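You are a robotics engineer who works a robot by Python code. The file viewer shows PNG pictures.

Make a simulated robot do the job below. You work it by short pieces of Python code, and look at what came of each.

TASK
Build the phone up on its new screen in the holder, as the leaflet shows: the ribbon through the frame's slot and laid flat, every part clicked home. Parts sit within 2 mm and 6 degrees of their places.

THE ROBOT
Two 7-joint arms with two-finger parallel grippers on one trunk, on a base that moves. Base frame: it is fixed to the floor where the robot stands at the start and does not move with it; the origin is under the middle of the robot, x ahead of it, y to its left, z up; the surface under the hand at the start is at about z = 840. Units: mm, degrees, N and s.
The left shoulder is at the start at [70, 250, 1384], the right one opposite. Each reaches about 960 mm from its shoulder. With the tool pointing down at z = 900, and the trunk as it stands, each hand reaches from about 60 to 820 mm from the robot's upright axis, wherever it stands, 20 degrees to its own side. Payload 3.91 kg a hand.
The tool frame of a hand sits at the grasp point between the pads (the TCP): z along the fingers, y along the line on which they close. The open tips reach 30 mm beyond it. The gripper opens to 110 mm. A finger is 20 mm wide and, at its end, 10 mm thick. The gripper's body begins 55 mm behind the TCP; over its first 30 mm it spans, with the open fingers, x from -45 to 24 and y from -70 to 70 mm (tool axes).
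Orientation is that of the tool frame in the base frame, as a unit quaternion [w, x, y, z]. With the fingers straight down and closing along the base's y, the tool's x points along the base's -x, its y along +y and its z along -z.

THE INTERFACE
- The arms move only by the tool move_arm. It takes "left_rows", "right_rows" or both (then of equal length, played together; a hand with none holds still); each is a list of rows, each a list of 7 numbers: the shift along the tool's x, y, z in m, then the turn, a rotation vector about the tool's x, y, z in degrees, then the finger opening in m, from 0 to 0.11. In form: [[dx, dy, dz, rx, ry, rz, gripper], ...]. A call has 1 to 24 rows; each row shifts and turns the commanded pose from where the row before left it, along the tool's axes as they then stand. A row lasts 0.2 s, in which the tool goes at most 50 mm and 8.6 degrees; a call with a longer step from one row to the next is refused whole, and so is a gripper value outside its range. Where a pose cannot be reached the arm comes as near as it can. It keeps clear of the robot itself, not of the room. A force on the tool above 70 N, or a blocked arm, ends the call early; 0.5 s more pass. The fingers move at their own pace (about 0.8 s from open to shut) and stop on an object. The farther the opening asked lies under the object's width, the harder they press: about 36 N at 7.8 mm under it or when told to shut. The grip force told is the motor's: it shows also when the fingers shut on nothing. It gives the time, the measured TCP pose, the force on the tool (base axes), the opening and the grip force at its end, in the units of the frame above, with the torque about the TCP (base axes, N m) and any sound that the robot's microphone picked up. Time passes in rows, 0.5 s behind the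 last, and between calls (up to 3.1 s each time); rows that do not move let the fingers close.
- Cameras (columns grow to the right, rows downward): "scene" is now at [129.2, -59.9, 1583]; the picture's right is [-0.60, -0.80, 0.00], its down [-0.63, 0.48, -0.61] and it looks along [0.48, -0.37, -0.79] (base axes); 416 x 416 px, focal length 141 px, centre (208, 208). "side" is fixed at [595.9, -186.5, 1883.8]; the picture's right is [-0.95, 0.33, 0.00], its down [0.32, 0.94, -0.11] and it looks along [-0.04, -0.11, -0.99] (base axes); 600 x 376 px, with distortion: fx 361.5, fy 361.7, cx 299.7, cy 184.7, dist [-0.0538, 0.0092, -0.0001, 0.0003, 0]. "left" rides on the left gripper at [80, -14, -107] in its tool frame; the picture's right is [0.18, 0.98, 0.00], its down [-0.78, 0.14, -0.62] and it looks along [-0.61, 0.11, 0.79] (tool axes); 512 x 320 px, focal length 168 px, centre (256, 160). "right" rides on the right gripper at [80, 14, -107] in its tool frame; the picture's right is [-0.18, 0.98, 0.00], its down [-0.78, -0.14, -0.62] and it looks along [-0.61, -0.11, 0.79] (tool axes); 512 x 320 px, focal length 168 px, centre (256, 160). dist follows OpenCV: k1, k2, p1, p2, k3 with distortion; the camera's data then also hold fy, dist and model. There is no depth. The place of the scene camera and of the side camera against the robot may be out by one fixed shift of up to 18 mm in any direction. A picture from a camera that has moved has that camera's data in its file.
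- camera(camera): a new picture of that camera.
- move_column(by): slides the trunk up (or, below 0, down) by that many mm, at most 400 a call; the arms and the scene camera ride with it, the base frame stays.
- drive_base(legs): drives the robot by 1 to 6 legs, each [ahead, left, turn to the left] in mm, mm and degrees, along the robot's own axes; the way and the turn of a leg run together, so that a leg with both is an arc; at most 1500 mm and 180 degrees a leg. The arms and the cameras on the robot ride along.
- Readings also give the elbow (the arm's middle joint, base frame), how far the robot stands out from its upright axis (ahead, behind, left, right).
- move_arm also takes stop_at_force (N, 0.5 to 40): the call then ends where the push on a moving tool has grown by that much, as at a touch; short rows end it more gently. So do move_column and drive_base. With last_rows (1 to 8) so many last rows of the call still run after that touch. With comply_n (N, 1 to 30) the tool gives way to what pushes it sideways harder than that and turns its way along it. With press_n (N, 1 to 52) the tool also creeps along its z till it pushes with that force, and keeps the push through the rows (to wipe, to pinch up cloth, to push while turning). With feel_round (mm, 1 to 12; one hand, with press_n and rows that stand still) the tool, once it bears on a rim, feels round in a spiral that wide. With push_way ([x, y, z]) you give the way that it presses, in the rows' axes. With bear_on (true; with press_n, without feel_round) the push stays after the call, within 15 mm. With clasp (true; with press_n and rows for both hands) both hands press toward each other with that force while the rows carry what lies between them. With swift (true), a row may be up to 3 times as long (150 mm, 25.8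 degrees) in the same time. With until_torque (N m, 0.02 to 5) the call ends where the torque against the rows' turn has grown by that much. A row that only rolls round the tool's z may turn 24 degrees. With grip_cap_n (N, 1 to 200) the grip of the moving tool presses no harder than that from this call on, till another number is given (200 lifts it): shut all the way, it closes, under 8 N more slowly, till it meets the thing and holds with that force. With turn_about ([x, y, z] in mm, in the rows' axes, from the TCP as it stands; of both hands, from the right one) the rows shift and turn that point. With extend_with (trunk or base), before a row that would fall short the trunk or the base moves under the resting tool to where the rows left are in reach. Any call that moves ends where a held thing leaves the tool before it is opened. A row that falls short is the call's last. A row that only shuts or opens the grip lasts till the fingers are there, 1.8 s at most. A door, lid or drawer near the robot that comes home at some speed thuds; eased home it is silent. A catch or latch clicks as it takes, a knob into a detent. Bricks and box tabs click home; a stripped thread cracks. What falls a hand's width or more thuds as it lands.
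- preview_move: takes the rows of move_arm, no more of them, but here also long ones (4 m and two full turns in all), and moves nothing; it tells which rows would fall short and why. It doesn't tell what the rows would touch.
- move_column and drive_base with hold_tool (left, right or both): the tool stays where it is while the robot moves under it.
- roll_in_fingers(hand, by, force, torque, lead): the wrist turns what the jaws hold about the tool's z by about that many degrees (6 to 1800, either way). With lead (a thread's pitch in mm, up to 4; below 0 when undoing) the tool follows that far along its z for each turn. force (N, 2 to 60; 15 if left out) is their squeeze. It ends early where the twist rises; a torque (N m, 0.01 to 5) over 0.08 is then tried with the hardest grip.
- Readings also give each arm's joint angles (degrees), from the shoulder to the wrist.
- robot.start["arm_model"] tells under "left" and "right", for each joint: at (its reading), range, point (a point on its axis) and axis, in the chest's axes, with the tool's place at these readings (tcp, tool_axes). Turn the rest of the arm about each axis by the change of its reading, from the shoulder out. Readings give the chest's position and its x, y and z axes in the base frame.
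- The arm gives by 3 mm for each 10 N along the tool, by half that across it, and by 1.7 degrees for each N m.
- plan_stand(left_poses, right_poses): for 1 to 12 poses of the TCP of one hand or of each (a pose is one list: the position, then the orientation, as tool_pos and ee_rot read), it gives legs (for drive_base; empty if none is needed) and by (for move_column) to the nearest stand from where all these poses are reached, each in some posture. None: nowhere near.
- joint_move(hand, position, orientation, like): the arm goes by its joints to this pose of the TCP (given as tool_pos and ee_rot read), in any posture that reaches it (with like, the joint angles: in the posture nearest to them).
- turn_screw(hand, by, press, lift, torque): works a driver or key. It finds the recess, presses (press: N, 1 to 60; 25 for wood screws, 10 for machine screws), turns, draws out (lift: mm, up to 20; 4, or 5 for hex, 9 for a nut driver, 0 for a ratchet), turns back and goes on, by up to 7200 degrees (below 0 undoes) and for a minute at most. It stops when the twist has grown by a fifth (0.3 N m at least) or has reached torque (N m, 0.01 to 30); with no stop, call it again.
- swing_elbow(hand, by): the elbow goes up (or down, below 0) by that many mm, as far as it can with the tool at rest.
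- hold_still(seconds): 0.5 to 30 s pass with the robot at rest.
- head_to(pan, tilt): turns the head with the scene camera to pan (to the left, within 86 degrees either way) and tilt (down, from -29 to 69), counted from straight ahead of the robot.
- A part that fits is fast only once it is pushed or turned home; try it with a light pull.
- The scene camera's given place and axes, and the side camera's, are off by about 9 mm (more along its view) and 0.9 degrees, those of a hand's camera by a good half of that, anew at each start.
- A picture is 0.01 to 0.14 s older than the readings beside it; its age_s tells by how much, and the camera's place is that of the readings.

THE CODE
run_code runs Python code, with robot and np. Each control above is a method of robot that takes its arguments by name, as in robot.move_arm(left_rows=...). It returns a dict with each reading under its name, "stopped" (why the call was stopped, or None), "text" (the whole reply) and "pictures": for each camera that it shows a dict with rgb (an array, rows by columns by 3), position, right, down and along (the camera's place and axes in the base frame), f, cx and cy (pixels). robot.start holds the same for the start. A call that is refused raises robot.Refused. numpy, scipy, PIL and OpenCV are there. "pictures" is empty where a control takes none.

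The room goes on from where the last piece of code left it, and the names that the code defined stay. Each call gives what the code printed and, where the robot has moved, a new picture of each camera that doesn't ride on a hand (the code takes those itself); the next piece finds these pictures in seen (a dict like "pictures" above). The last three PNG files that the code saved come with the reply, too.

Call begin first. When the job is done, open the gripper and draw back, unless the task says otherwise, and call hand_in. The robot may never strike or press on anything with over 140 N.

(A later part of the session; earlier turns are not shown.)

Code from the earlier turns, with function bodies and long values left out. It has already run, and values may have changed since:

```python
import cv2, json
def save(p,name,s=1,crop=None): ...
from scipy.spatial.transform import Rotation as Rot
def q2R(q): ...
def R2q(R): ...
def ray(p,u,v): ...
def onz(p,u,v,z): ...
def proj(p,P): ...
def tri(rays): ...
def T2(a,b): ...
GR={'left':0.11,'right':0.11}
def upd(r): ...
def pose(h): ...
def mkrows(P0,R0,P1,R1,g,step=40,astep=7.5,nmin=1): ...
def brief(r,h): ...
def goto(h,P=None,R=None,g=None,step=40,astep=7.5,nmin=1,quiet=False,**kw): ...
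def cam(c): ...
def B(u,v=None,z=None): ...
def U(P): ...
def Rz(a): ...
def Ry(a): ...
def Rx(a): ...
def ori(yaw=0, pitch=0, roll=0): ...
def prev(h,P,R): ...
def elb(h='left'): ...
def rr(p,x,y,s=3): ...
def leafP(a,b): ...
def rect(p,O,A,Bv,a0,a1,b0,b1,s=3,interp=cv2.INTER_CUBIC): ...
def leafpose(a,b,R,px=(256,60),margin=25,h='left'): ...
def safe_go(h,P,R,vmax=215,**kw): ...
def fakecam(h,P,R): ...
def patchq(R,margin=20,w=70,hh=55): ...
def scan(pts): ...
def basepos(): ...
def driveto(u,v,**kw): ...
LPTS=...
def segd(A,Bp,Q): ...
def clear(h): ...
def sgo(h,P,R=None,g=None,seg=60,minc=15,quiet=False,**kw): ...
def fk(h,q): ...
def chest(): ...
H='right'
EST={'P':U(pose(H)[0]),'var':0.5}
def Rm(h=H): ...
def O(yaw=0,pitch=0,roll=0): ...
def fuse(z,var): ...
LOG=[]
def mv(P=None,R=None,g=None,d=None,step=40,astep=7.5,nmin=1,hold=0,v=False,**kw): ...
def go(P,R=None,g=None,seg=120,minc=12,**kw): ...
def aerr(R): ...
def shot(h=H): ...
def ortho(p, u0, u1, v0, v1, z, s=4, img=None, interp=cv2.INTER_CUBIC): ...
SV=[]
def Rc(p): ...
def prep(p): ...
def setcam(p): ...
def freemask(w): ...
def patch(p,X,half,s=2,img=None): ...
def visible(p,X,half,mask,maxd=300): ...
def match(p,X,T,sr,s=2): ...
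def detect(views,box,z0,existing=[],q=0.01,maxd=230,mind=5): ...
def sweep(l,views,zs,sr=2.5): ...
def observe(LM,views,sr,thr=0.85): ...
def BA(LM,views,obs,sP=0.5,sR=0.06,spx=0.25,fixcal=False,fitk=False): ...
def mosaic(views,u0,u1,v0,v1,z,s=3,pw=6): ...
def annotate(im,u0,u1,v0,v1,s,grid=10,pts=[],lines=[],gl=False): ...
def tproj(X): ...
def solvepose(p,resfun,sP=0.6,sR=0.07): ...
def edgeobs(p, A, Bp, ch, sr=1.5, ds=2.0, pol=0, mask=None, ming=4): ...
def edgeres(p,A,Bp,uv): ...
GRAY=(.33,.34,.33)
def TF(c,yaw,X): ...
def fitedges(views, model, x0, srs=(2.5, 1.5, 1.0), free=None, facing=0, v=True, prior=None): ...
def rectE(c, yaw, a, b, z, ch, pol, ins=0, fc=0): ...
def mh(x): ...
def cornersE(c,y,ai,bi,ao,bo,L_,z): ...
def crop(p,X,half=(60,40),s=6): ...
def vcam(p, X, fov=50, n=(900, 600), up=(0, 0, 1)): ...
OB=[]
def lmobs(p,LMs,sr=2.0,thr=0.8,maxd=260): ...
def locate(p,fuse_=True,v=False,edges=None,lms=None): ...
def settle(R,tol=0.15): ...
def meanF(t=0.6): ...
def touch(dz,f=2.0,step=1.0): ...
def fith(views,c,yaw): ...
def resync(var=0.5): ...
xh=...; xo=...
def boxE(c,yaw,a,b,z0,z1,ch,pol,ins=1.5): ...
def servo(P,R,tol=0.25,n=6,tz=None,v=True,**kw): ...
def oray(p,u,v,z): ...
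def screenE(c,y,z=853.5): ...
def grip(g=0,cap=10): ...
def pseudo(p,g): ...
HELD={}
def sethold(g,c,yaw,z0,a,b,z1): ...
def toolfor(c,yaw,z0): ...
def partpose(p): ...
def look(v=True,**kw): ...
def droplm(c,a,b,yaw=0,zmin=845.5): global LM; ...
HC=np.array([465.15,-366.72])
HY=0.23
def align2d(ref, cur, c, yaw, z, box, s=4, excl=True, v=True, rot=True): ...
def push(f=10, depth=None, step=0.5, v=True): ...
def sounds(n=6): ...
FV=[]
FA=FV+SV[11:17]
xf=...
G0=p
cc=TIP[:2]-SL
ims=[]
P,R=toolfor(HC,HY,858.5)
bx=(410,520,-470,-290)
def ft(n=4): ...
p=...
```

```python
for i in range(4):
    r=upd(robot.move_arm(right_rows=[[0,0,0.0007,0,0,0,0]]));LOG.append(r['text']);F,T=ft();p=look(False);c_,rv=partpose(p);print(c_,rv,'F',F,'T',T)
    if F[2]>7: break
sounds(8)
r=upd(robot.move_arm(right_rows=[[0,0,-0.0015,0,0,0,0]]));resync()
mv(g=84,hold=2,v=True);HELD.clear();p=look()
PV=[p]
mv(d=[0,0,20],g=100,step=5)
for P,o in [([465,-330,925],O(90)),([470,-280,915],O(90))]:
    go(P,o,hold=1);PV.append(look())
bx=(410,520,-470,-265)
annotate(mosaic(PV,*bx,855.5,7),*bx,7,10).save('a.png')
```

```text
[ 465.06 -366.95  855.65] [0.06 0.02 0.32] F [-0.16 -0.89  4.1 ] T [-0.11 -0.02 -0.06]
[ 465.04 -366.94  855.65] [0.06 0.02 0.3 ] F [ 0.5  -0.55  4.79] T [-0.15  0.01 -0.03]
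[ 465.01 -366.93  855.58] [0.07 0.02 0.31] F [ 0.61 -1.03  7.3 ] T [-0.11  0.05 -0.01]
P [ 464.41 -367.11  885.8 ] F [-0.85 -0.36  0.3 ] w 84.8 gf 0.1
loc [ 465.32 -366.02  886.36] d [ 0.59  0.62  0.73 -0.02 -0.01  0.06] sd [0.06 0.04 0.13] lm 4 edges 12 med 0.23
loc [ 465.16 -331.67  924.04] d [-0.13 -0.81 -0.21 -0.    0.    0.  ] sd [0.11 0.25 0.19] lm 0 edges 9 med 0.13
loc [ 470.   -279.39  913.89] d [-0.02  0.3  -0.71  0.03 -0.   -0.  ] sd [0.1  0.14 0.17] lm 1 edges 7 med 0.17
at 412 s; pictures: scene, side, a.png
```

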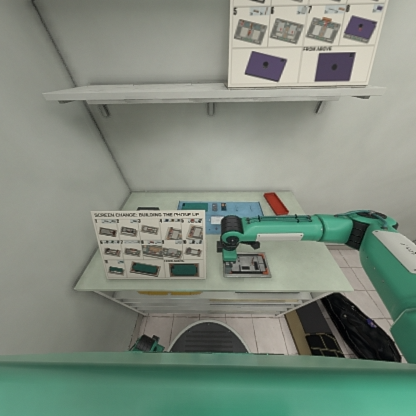

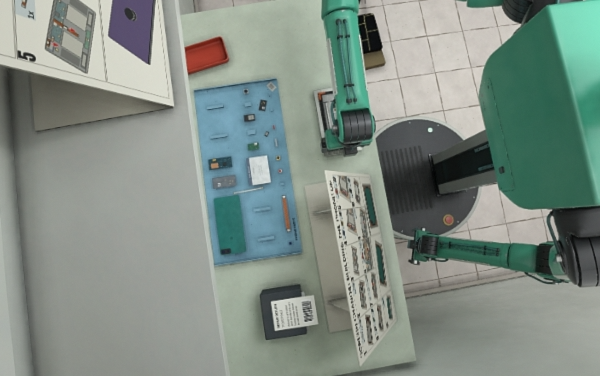

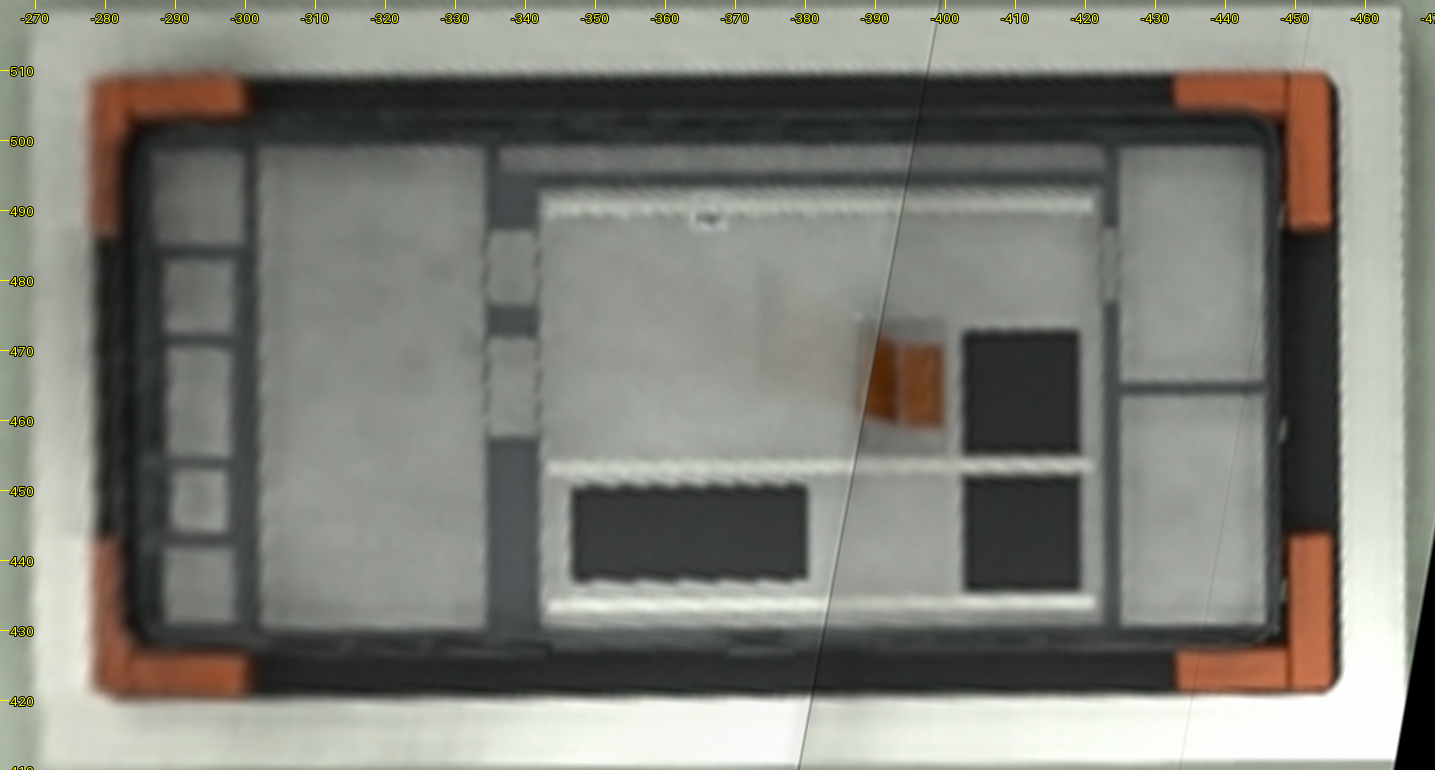

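```python
mv(g=0)
for P,o in [([470,-320,905],O(45)),([490,-320,900],O(0)),([470,-318,895],O(-45)),([465,-335,895],O(-90))]:
    go(P,o,hold=1,seg=80);PV.append(look(False));print(min(clear(H).values()))
PADS=[((-20.92,3.07),13.67,33.5),((-1.2,-44.4),17.78,16.57),((-21.25,-44.4),16.76,16.6)]
def padsE(x): 
    E=[]
    for (a,b),w,l in PADS: E+=rectE(TF(x[:2],x[2],[a,b,0])[0],x[2],w,l,x[3]+(0 if b>0 else .28),GRAY,-1,1.5,0)
    return E
print('on mat');fitedges(FA,padsE,[719.5,-109.2,-.55,852.65],srs=(1.5,1.2))
fp=fitedges(PV,padsE,[465.1,-366.8,.3,855.5],srs=(1.5,1.2))
go([465,-318,900],O(0));p=servo([465,-318,891],O(0),.5,2);p,F=touch(8,2,.5)
mv(d=[0,0,5])
```

```text
55.215668719296275
54.65430182369391
51.35898202854459
42.49181766799508
on mat
fit [ 719.5  -109.2    -0.54  852.64] med px 0.054 n [90, 30, 81, 30, 42, 49, 36, 49, 36, 36, 30, 36]
fit [ 464.83 -366.39    0.27  855.13] med px 0.111 n [90, 30, 90, 30, 21, 29, 30, 33, 30, 30, 30, 30]
servo n 2 err [-0.2   0.5   0.84] ang [ 0.36 -0.2  -0.28] sd [0.09 0.07 0.14]
P [ 464.56 -317.61  885.6 ] F [-0.15 -0.84 -0.3 ] w 0.0 gf 0.1 stopped in row 16 (right hand): the force on the tool changed by as much as was asked; the commanded pose now lies on the row's line, as far along as the tool got
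touch: vis z 884.51 read z 885.60 cam z 885.07 F [ 0.13 -0.12 -0.24] sd [0.09 0.08 0.14]
at 437 s; pictures: scene, side
```

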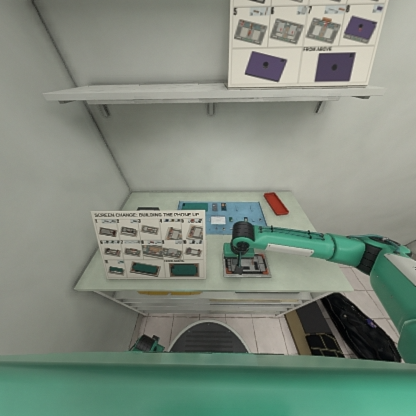

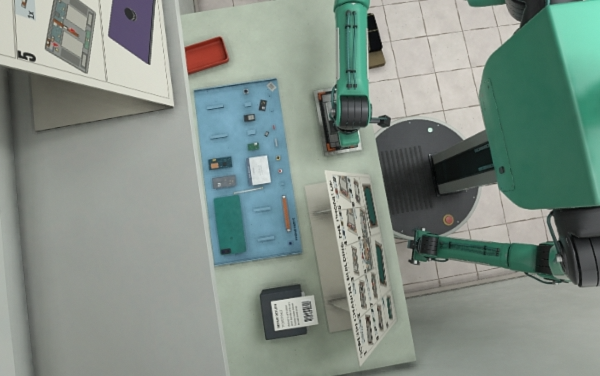

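```python
go([466,-318,955],O(0),step=20);go([466,-420,955],O(0),step=25);mv([466,-415,928],O(0),step=8,hold=1);p=look()
HG=np.array([466,-394.5,856.]);ims=[]
def arcP(th,r=43): return HG+[0,r*np.sin(np.radians(th))-10,r*np.cos(np.radians(th))+30]
for th in(5,20,35,50,65,78):
    r=mv(arcP(th),step=2.5,stop_at_force=6);F=U(r['right_ft_force']);p=look(False);print(th,EST['P'],F)
    ims.append(vcam(p,[465,-370,875],110,(500,400))[0])
    if r['stopped']: break
while len(ims)<6: ims.append(ims[-1]*0)
save(np.vstack([np.hstack(ims[:3]),np.hstack(ims[3:])]),'a.png')
```

```text
loc [ 466.39 -414.71  928.93] d [-0.72  0.01  0.53 -0.01  0.04  0.04] sd [0.11 0.13 0.13] lm 0 edges 12 med 0.34
5 [ 465.69 -400.24  928.75] [ 0.04 -0.2  -0.7 ]
20 [ 465.8  -389.87  926.32] [ 0.66 -0.28  1.  ]
35 [ 465.92 -379.98  921.18] [-0.87 -0.77 -0.4 ]
50 [ 465.59 -371.44  914.02] [ 0.49  0.09 -0.5 ]
65 [ 465.9  -365.64  903.64] [-0.09 -0.63 -0.7 ]
78 [ 466.33 -362.2   895.41] [ 0.84 -0.15  0.  ]
at 449 s; pictures: scene, side, a.png
```

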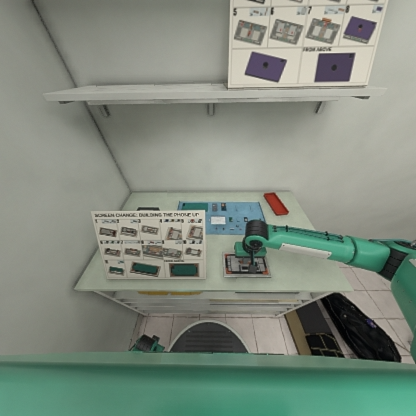

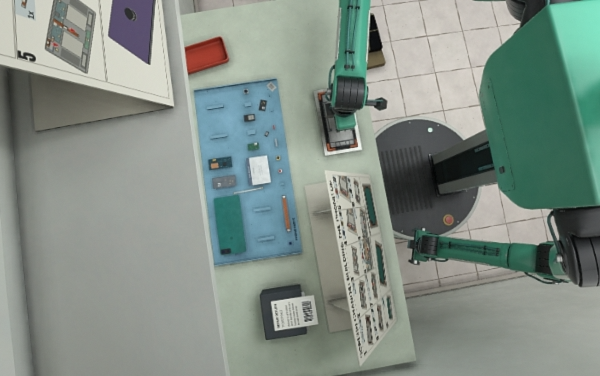

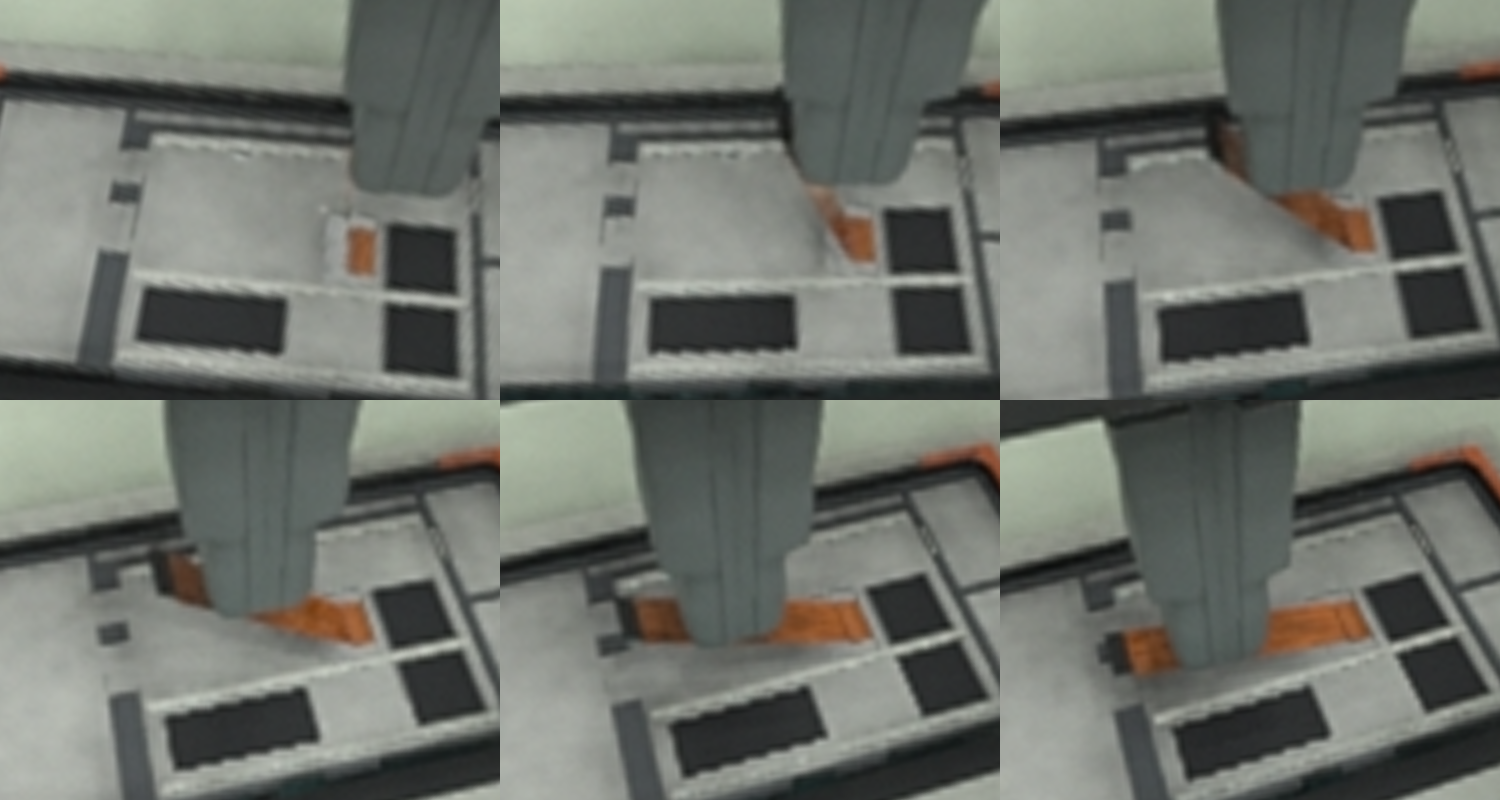

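```python
mv([466.5,-354,893],step=2);mv([466.5,-354,889],step=1)
r=mv(d=[0,0,-7],step=.5,stop_at_force=6,v=True);p=look();sounds(3)
mv(d=[0,0,25],step=4,hold=2);p1=look()
go([500,-360,900],O(0,40),hold=1);p2=look()
save(np.vstack([vcam(p1,[465,-365,856],110,(1100,500))[0],vcam(p2,[465,-365,856],110,(1100,500))[0]]),'a.png')
```

```text
P [ 466.47 -354.01  886.3 ] F [-0.17  0.38 -0.1 ] w 0.0 gf 0.0 stopped in row 12 (right hand): the force on the tool changed by as much as was asked; the commanded pose now lies on the row's line, as far along as the tool got
loc [ 466.62 -354.44  885.62] d [ 0.19 -0.7  -0.66 -0.06  0.    0.1 ] sd [0.08 0.09 0.09] lm 2 edges 13 med 0.55
loc [ 466.56 -354.03  910.24] d [-0.16  0.18 -0.33  0.    0.04  0.06] sd [0.09 0.11 0.1 ] lm 2 edges 13 med 0.41
loc [ 499.88 -360.06  900.19] d [ 0.36  0.01 -0.09  0.01  0.   -0.01] sd [0.08 0.1  0.09] lm 0 edges 8 med 0.39
at 458 s; pictures: scene, side, a.png
```

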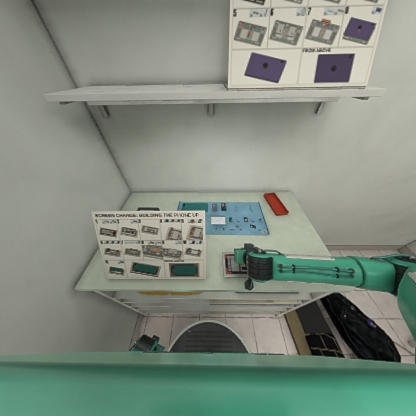

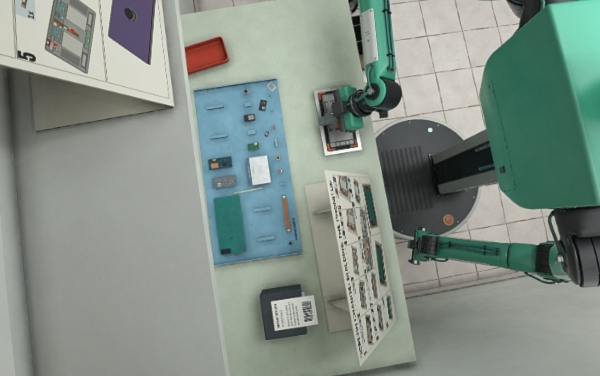

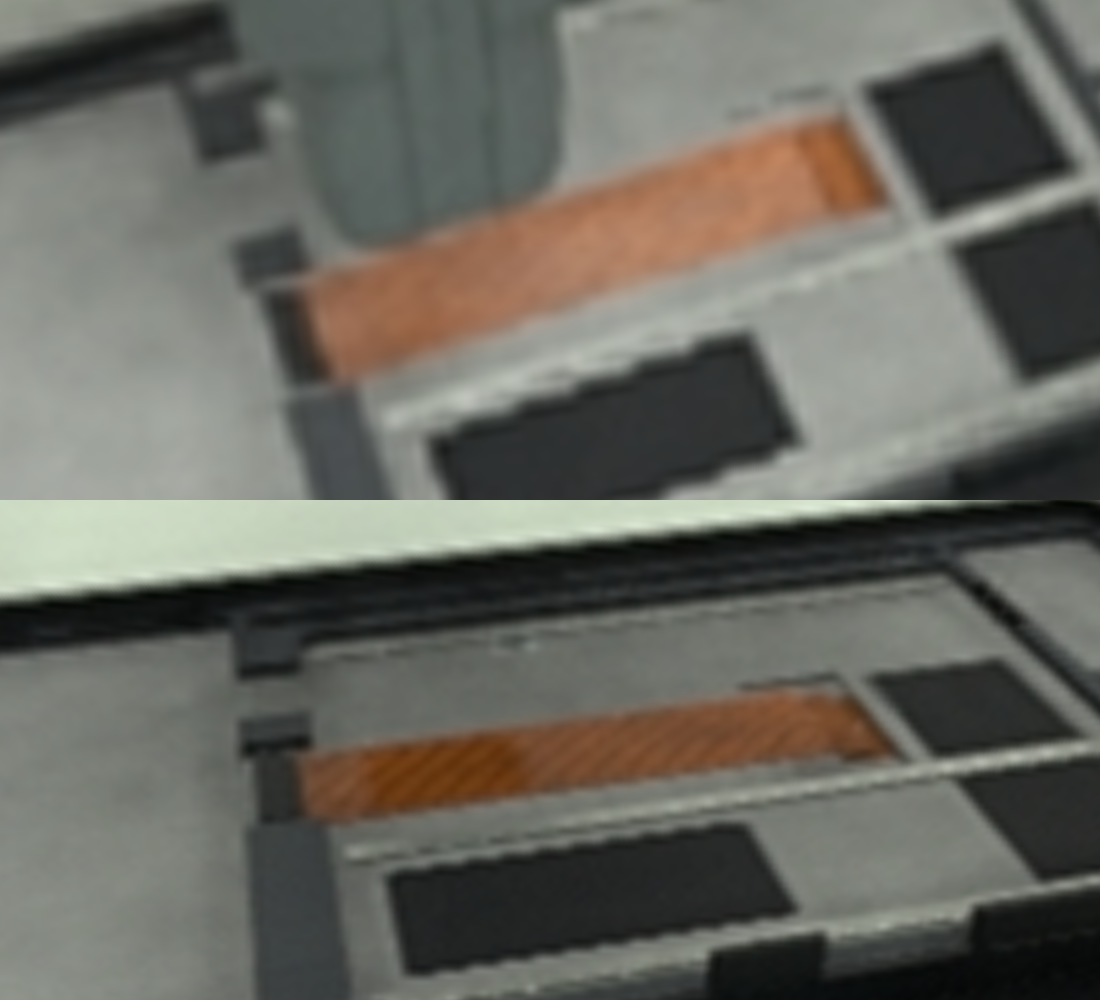

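```python
save(np.rot90(p2['rgb'],2).copy(),'b.png',3)
PV=[p1,p2]
for P,o in [([500,-310,895],O(0,40)),([520,-320,900],O(0,10)),([520,-380,900],O(0,10)),([520,-440,900],O(0,10)),([480,-400,900],O(0)),([470,-420,897],O(-45)),([455,-400,897],O(-90)),([455,-345,897],O(-90)),([470,-310,897],O(45)),([480,-250,900],O(90)),([480,-340,897],O(90))]:
    go(P,o,hold=1,seg=80);PV.append(look(False));print(round(min(clear(H).values())),end=' ')
fp=fitedges(PV,padsE,[465.1,-366.8,.3,855.1],srs=(1.5,1.2))
bx=(415,515,-460,-275)
annotate(mosaic(PV,*bx,855.3,8,pw=4),*bx,8,10).save('a.png')
```

```text
45 55 116 175 135 146 106 52 44 Traceback (most recent call last):
  File "code66", line 5, in <module>
    go(P,o,hold=1,seg=80);PV.append(look(False));print(round(min(clear(H).values())),end=' ')
    ~~^^^^^^^^^^^^^^^^^^^
  File "code28", line 40, in go
    if c1<minc and c1<c0-1: raise Exception('clearance %s'%c)
                            ^^^^^^^^^^^^^^^^^^^^^^^^^^^^^^^^^
Exception: clearance {'fore': np.float64(31.05028890444163), 'upper': np.float64(372.2089287764308), 'hand': np.float64(-13.815997397370808), 'cam': np.float64(117.36145400685024), 'wall': np.float64(906.5234800520375), 'table': np.float64(233.5)}
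at 480 s; pictures: scene, side, b.png
```

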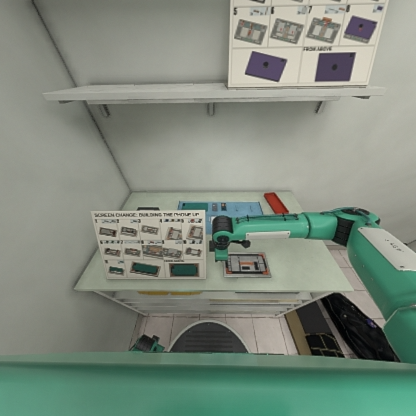

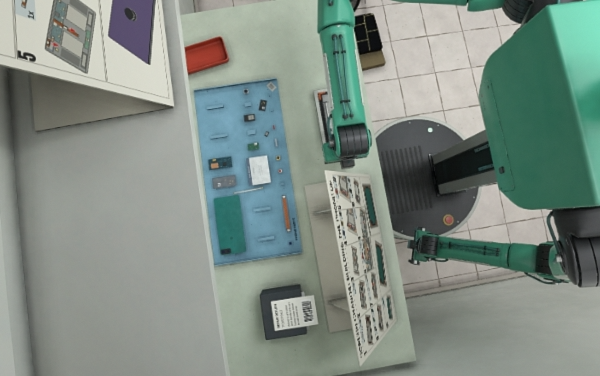

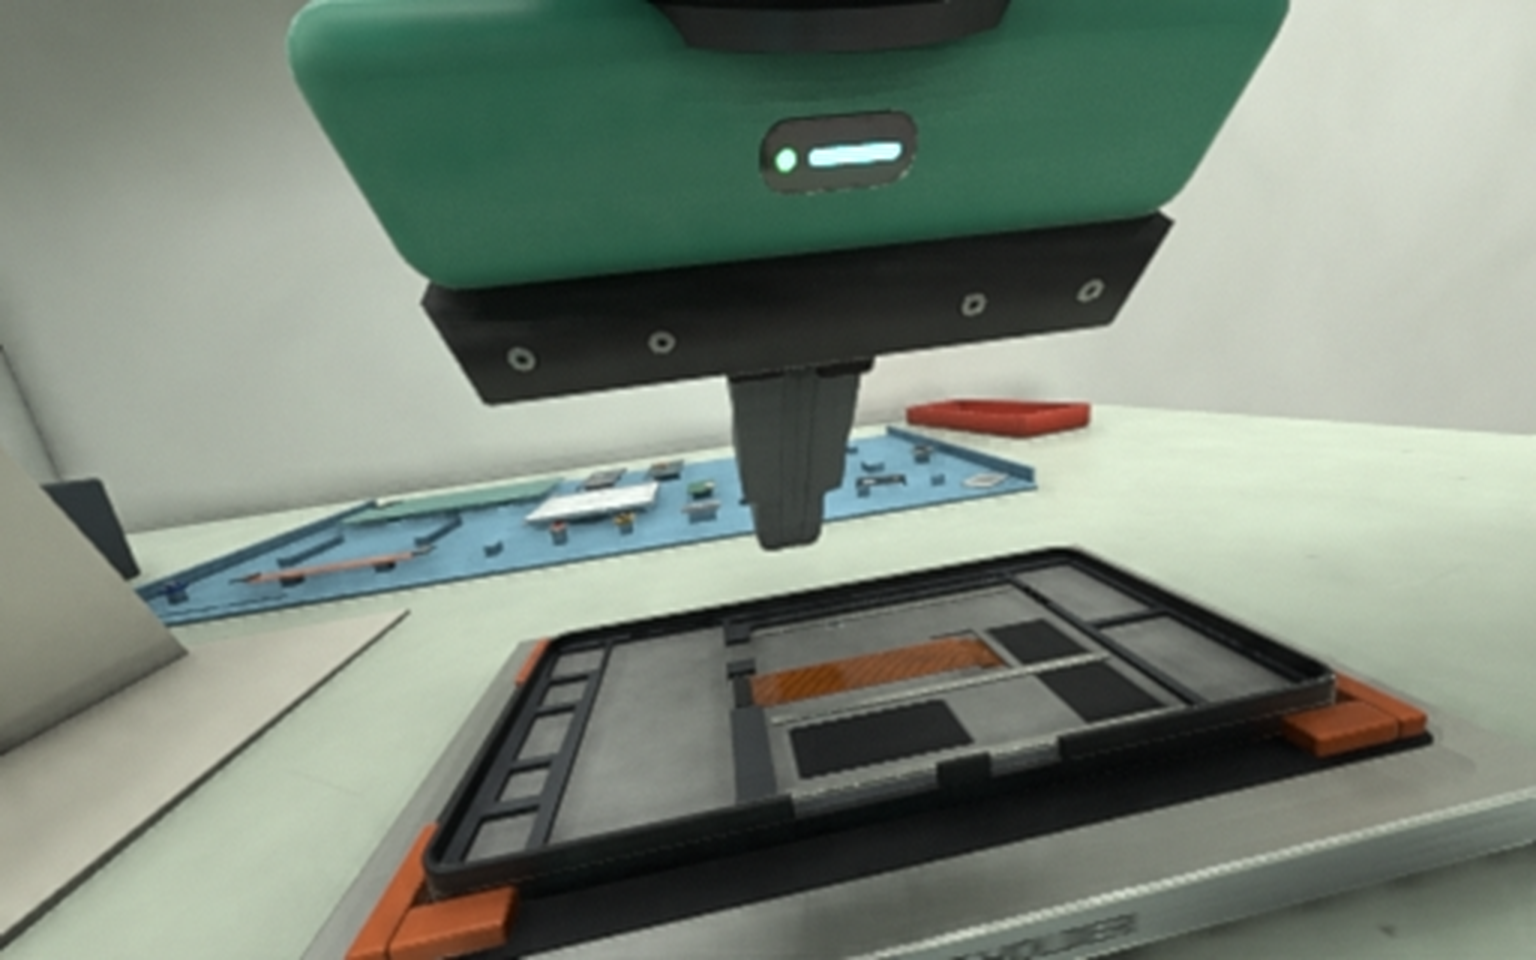

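```python
print(LOG[-1].split('right_tool_pos')[1]);p=look(False);PV.append(p)
def handclr(P,R):
    q=(LPTS-P)@R
    def bd(lo,hi): return np.linalg.norm(np.maximum(0,np.maximum(np.array(lo)-q,q-np.array(hi))),axis=1).min()
    return min(bd([-58,-88,-145],[32,88,-55]),bd([-58,-58,-255],[58,58,-140]),bd([0,-15,-160],[125,55,-85]),bd([-12,-70,-55],[12,70,30]))
_clear=clear
def clear(h):
    c=_clear(h)
    if h==H: c['hand']=handclr(U(pose(h)[0]),Rm());c.pop('cam')
    return c
_go=go
def go(P,R=None,**kw):
    R0=Rm();R1=R0 if R is None else R;dv=Rot.from_matrix(R0.T@R1).as_rotvec();P=np.array(P,float)
    cs=[handclr(EST['P']+(P-EST['P'])*t,R0@Rot.from_rotvec(dv*t).as_matrix()) for t in np.linspace(0,1,12)]
    if min(cs)<14 and min(cs)<cs[0]-.5: raise Exception('would come near leaflet %s'%np.round(cs))
    return _go(P,R,**kw)
print(clear(H))
go([480,-340,897],O(90),hold=1);PV.append(look(False))
fp=fitedges(PV,padsE,[465.1,-366.8,.3,855.1],srs=(1.5,1.2))
bx=(415,515,-460,-275)
annotate(mosaic(PV,*bx,855.3,8,pw=4),*bx,8,10).save('a.png')
save(np.vstack([vcam(PV[2],[450,-310,857],90,(1350,650))[0],vcam(PV[1],[432,-365,857],90,(1350,450))[0]]),'b.png')
```

```text
: [425.2, -333.6, 899.0]
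right_ee_rot: [0.002, -0.644, 0.765, 0.003]
right_ft_force: [0.9, -0.6, 0.2]
right_wrist_torque: [0.0, -0.01, -0.01]
right_gripper_width: 0.0
right_grasp_force: 0.2
right_joint angles: [68.0, 27.6, -95.7, 114.0, 65.6, -83.5, -1.7]
right_elbow: [331.7, -688.5, 1138.5]
right joints allow a turn about the tool's z of: [200.0, -180.0]
trunk travel left (down, up): [-713.0, 227.0]
robot x, y, heading: [10.4, -207.0, -10.2]
stands out: [494.0, 290.0, 401.0, 485.0]
chest position: [9.3, -208.9, 1277.7]
chest axes: [[0.984, -0.178, -0.0019], [0.178, 0.984, 0.0], [0.0019, -0.0004, 1.0]]
head pan, tilt: [-0.1, 45.0]
stops so far: 1
{'fore': np.float64(31.05028890444163), 'upper': np.float64(372.2089287764308), 'hand': np.float64(13.181816503796128), 'wall': np.float64(906.5234800520375), 'table': np.float64(233.5)}
fit [ 464.82 -366.64    0.32  855.03] med px 0.135 n [167, 60, 160, 55, 48, 68, 58, 60, 59, 60, 60, 58]
at 481 s; pictures: scene, side, a.png, b.png
```

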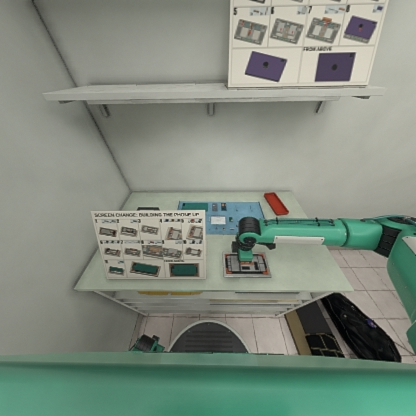

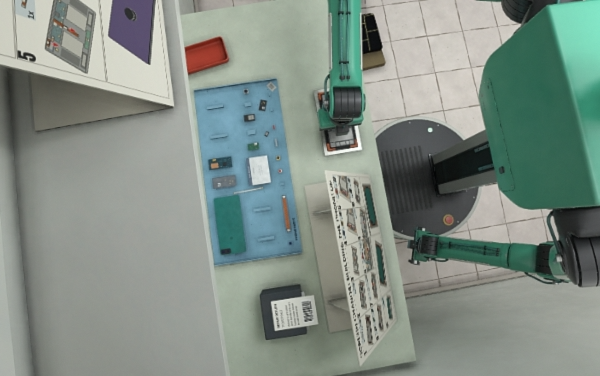

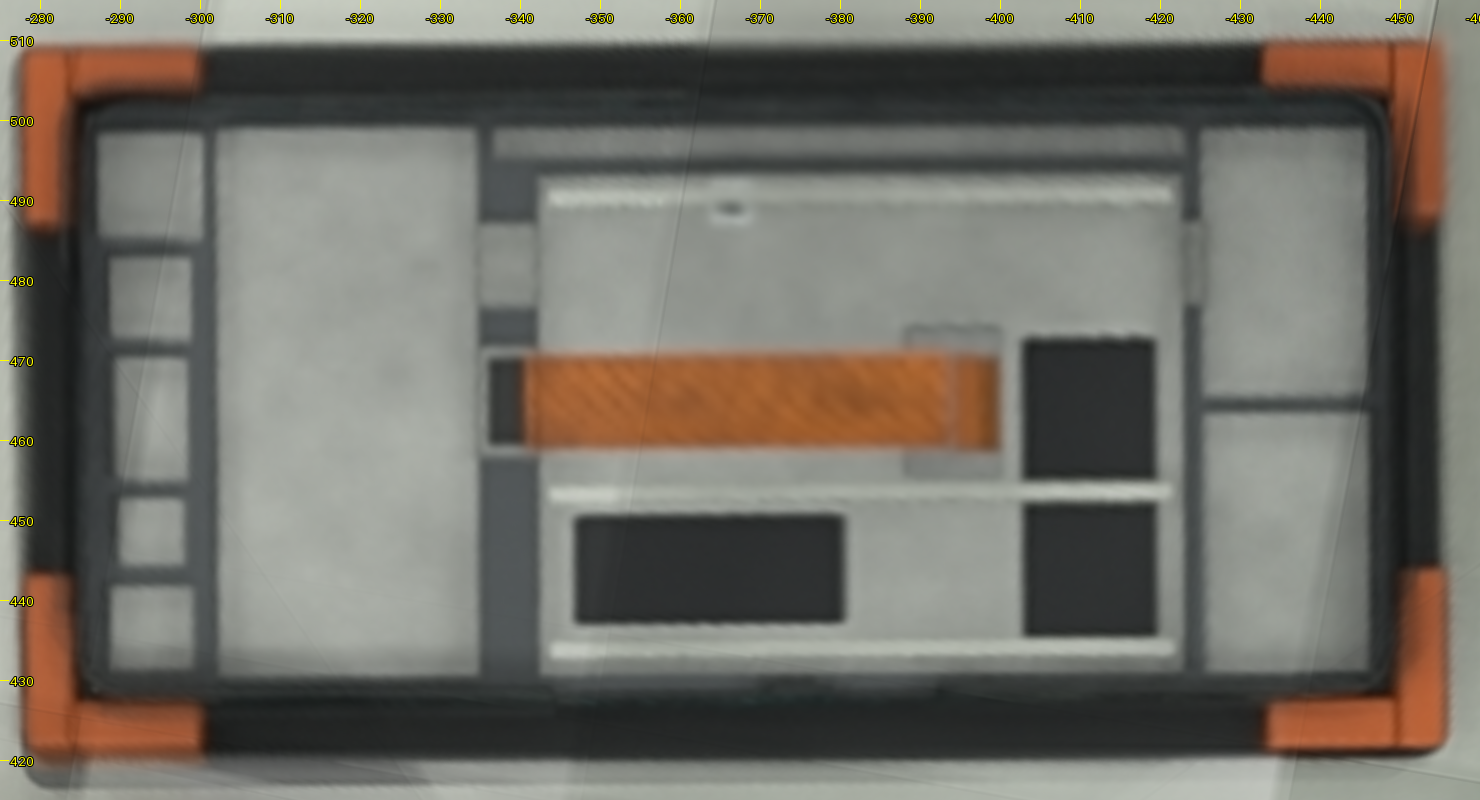

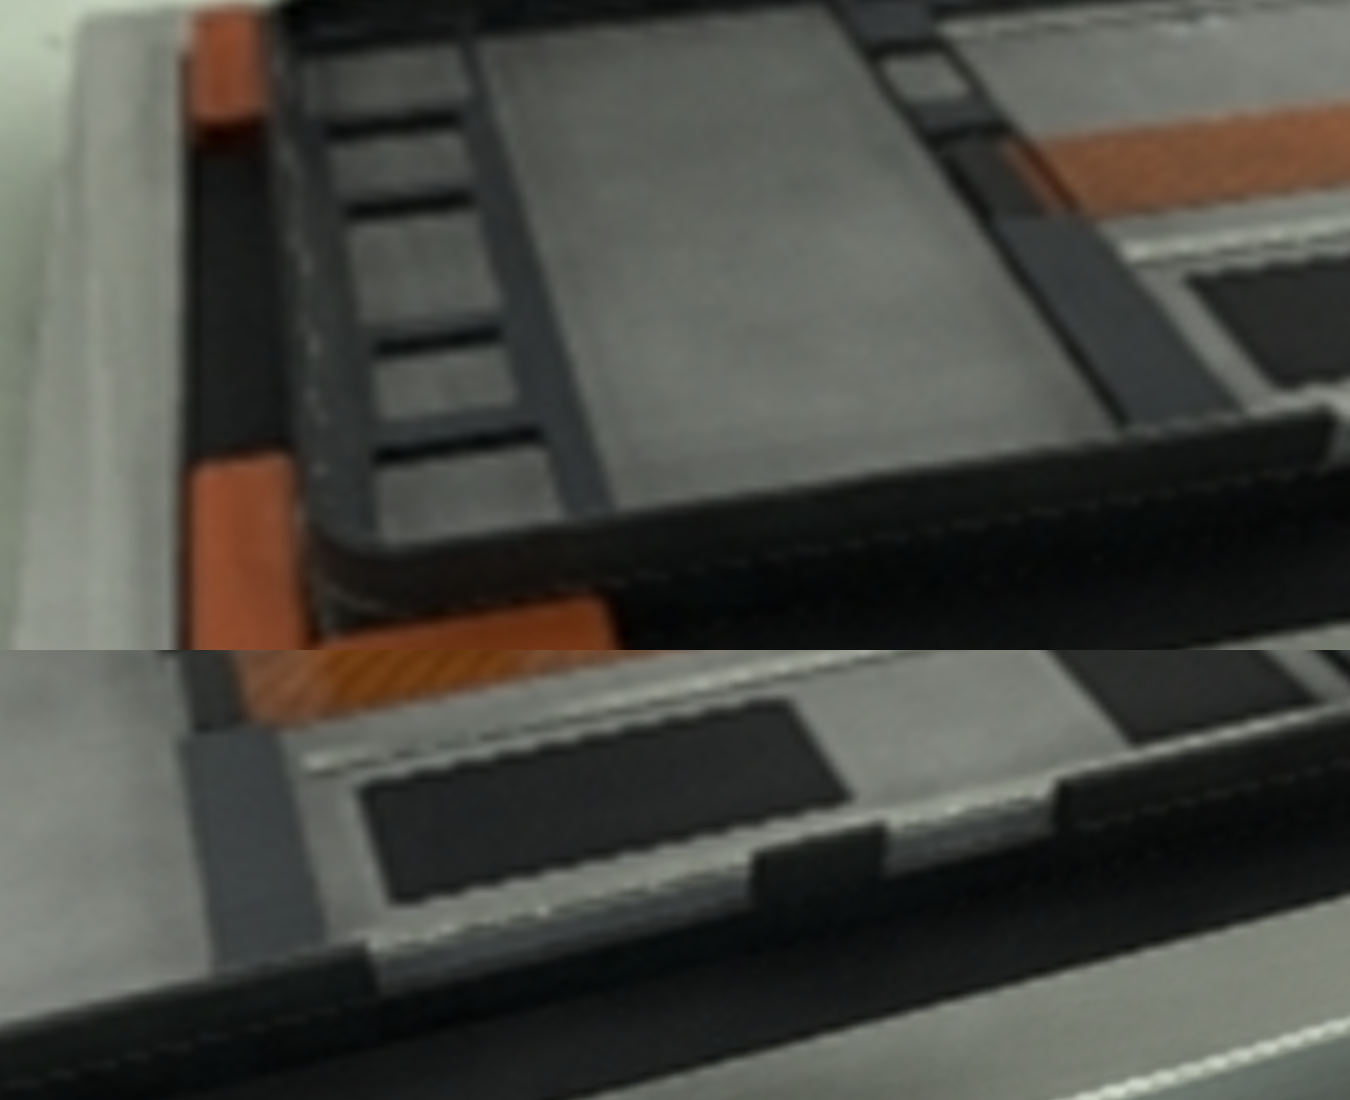

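```python
FC=np.array([464.85,-366.6]);FY=0.3;ZF=854.85
def PH(a,b,z=0): return TF(FC,FY,[a,b,z])[0]
def toPH(X): return (np.array([X[0]-FC[0],X[1]-FC[1],0])@Rz(FY))[:2]
POCK=dict(silver=(491.8,-293.9,13.8,13.4),gold=(477.8,-293.9,11,10.6),ear=(462.7,-293.9,16,9.4),blue=(448.6,-294,9,8.5),motor=(436.6,-294,11,10.6),main=(464.9,-318.5,69,33),sub=(482.2,-435.7,33.8,21),spk=(447.4,-435.7,33,21),bat=(462,-382.5,62.5,80.5),coax=(497.3,-380,4.2,86))
OUT=mh(xh)[8:]+[e for i,e in enumerate(cornersE(xo[:2],*xo[2:])) if i%6 in(0,1,2,5)]
def pockE(x,fc=1,z=None): return rectE(x[:2],FY,x[2],x[3],ZF if z is None else z,GRAY,1,1.2,fc)
for it in range(2):
    for k in POCK:
        if it: print(k,end=' ')
        POCK[k]=tuple(fitedges(PV,pockE,POCK[k],srs=(1.2,1.0),v=it,prior=[.3]*4))
    EDG=OUT+padsE(fp)+sum([pockE(POCK[k]) for k in POCK if k not in('bat','coax')],[])
    for p in PV: locate(p,False)
    fp=fitedges(PV,padsE,fp,srs=(1.2,))
for k in POCK: print(k,toPH(POCK[k]),np.array(POCK[k][2:]))
# rib height from the outside views
x=fitedges(PV,lambda x:sum([pockE(POCK[k],-1,x[0])[i:j] for k,i,j in(('gold',0,4),('ear',0,4),('blue',0,4),('main',1,2),('main',3,4))],[]),[856],srs=(1.2,1.))
# near rim: plane u=const
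def wall(p,u,v0,v1,z0,z1,s=12):
    vv,zz=np.meshgrid(v1-(np.arange(int((v1-v0)*s))+.5)/s,z1-(np.arange(int((z1-z0)*s))+.5)/s)
    uv=proj(p,np.stack([np.full_like(vv,u),vv,zz],-1).reshape(-1,3)).reshape(*vv.shape,2).astype(np.float32)-.5
    im=cv2.remap(p['rgb'],uv[...,0],uv[...,1],cv2.INTER_CUBIC);im=(255*(im/255.)**.55).astype(np.uint8)
    return np.array(annotate(im,z0,z1,v0,v1,s,5))
save(np.vstack([wall(p,427.5,-410,-320,846,868,16) for p in(PV[1],PV[2])]),'a.png')
```

```text
fit [ 464.83 -366.68    0.36  854.87] med px 0.13 n [167, 60, 160, 55, 48, 68, 58, 60, 59, 60, 60, 58]
silver fit [ 491.69 -293.94   13.74   13.79] med px 0.096 n [50, 44, 0, 14]
gold fit [ 477.54 -294.06   10.76   10.8 ] med px 0.084 n [41, 34, 6, 11]
ear fit [ 462.51 -294.14   15.81    9.89] med px 0.08 n [31, 53, 11, 18]
blue fit [ 448.47 -294.17    8.88    8.88] med px 0.069 n [27, 29, 12, 9]
motor fit [ 436.4  -294.2    11.02   10.86] med px 0.086 n [28, 32, 16, 11]
main fit [ 464.54 -318.6    69.28   32.72] med px 0.055 n [169, 299, 60, 117]
sub fit [ 482.24 -435.68   33.82   20.9 ] med px 0.066 n [81, 14, 0, 139]
spk fit [ 447.06 -435.82   32.95   20.97] med px 0.052 n [79, 15, 5, 125]
bat fit [ 461.81 -382.73   62.87   80.65] med px 0.067 n [420, 184, 67, 272]
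coax fit [ 497.24 -380.05    4.17   86.55] med px 0.042 n [453, 12, 0, 15]
fit [ 464.83 -366.69    0.36  854.85] med px 0.122 n [167, 60, 160, 55, 48, 68, 58, 60, 59, 60, 60, 58]
silver [27.22 72.52] [13.74 13.79]
gold [13.07 72.48] [10.76 10.8 ]
ear [-1.96 72.47] [15.81  9.89]
blue [-16.    72.52] [8.88 8.88]
motor [-28.07  72.54] [11.02 10.86]
main [-0.05 48.01] [69.28 32.72]
sub [ 17.03 -69.17] [33.82 20.9 ]
spk [-18.16 -69.12] [32.95 20.97]
bat [ -3.12 -16.11] [62.87 80.65]
coax [ 32.32 -13.62] [ 4.17 86.55]
fit [856.94] med px 0.081 n [0, 7, 36, 35, 4, 11, 25, 53, 11, 5, 21, 29, 98, 212]
at 481 s; pictures: a.png
```

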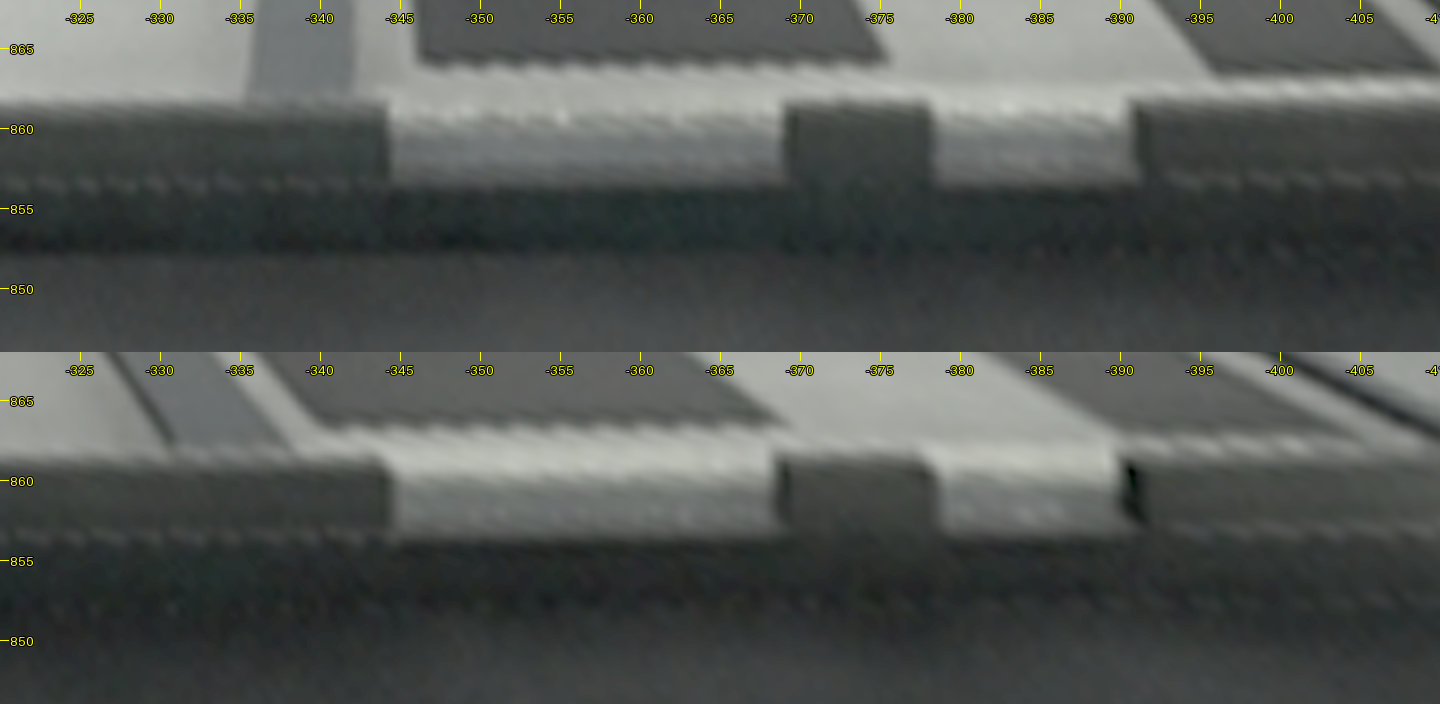

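```python
MV=[]
go([520,-350,930],O(20))
for P,o in [([740,-270,905],O(0)),([740,-350,900],O(0)),([745,-450,900],O(0)),([800,-480,900],O(0)),([720,-480,900],O(0,45)),([720,-370,900],O(0,45)),([720,-280,900],O(0,45)),([660,-300,900],O(-90)),([670,-420,900],O(-90)),([680,-400,900],O(90))]:
    go(P,o,hold=1,seg=80);MV.append(look(False,edges=[]));print(round(min(clear(H).values())),MV[-1]['sd'],end=' ')
ALL=SV[4:24]+OB[1:]+MV+FV
save(np.vstack([np.hstack([vcam(MV[6],[655,-243,853],26,(390,330))[0],vcam(MV[6],[655,-281,853],26,(390,330))[0],vcam(MV[5],[654,-326,853],34,(390,330))[0],vcam(MV[5],[654,-373,853],26,(390,330))[0]]),
 np.hstack([vcam(MV[5],[677,-358,846],26,(390,330))[0],vcam(MV[4],[642,-497,846],40,(390,330))[0],vcam(MV[4],[676,-445,846],44,(390,330))[0],vcam(MV[4],[719,-495,853],26,(390,330))[0]]),
 np.hstack([vcam(MV[5],[720,-326,853],40,(390,330))[0],vcam(MV[4],[720,-412,853],40,(390,330))[0],vcam(MV[6],[656,-166,853],30,(390,330))[0],vcam(MV[6],[715,-204,846],26,(390,330))[0]])]),'a.png')
bx=(620,745,-525,-225)
annotate(mosaic(MV[:4],*bx,854,6),*bx,6,10).save('b.png')
```

```text
91 [0.07 0.07 0.1 ] 145 [0.06 0.06 0.07] 231 [0.07 0.06 0.12] 253 [0.09 0.1  0.22] 221 [0.24 0.19 0.27] 131 [0.6 0.6 0.6] 41 [0.6 0.6 0.6] Traceback (most recent call last):
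  File "code69", line 5, in <module>
    go(P,o,hold=1,seg=80);MV.append(look(False,edges=[]));print(round(min(clear(H).values())),MV[-1]['sd'],end=' ')
    ~~^^^^^^^^^^^^^^^^^^^
  File "code67", line 16, in go
    if min(cs)<14 and min(cs)<cs[0]-.5: raise Exception('would come near leaflet %s'%np.round(cs))
                                        ^^^^^^^^^^^^^^^^^^^^^^^^^^^^^^^^^^^^^^^^^^^^^^^^^^^^^^^^^^
Exception: would come near leaflet [41. 23.  8. 11. 17. 23. 34. 45. 54. 60. 71. 84.]
at 499 s; pictures: scene, side
```

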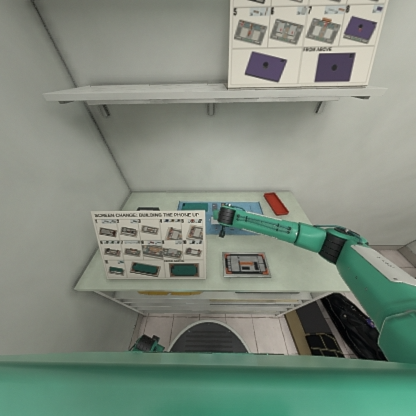

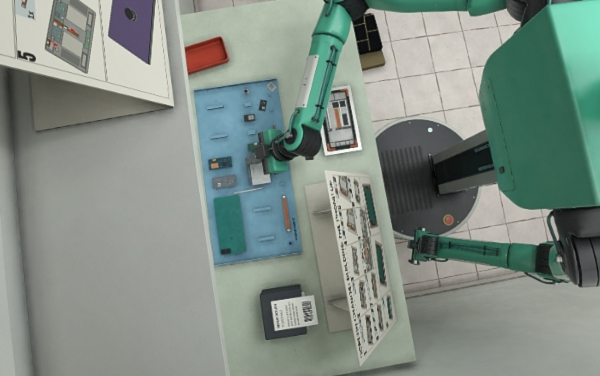

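```python
go([720,-380,915],O(0,10))
for P,o in [([660,-330,900],O(-90)),([670,-430,900],O(-90)),([680,-400,900],O(90)),([665,-200,900],O(90))]:
    go(P,o,hold=1,seg=80);MV.append(look(False,edges=[]));print(round(min(clear(H).values())),MV[-1]['sd'],end=' ')
ALL=SV[4:24]+OB[1:]+MV+FV
save(np.vstack([np.hstack([vcam(MV[6],[655,-243,853],26,(390,330))[0],vcam(MV[6],[655,-281,853],26,(390,330))[0],vcam(MV[5],[654,-326,853],34,(390,330))[0],vcam(MV[5],[654,-373,853],26,(390,330))[0]]),
 np.hstack([vcam(MV[5],[677,-358,846],26,(390,330))[0],vcam(MV[4],[642,-497,846],40,(390,330))[0],vcam(MV[4],[676,-445,846],44,(390,330))[0],vcam(MV[4],[719,-495,853],26,(390,330))[0]]),
 np.hstack([vcam(MV[5],[720,-326,853],40,(390,330))[0],vcam(MV[4],[720,-412,853],40,(390,330))[0],vcam(MV[6],[656,-166,853],30,(390,330))[0],vcam(MV[6],[715,-204,846],26,(390,330))[0]])]),'a.png')
bx=(620,745,-525,-225)
annotate(mosaic(MV[:4],*bx,854,6),*bx,6,10).save('b.png')
```

```text
107 [0.09 0.08 0.17] 174 [0.09 0.09 0.16] 178 [0.09 0.08 0.17] 51 [0.11 0.09 0.22]
at 519 s; pictures: scene, side, a.png, b.png
```

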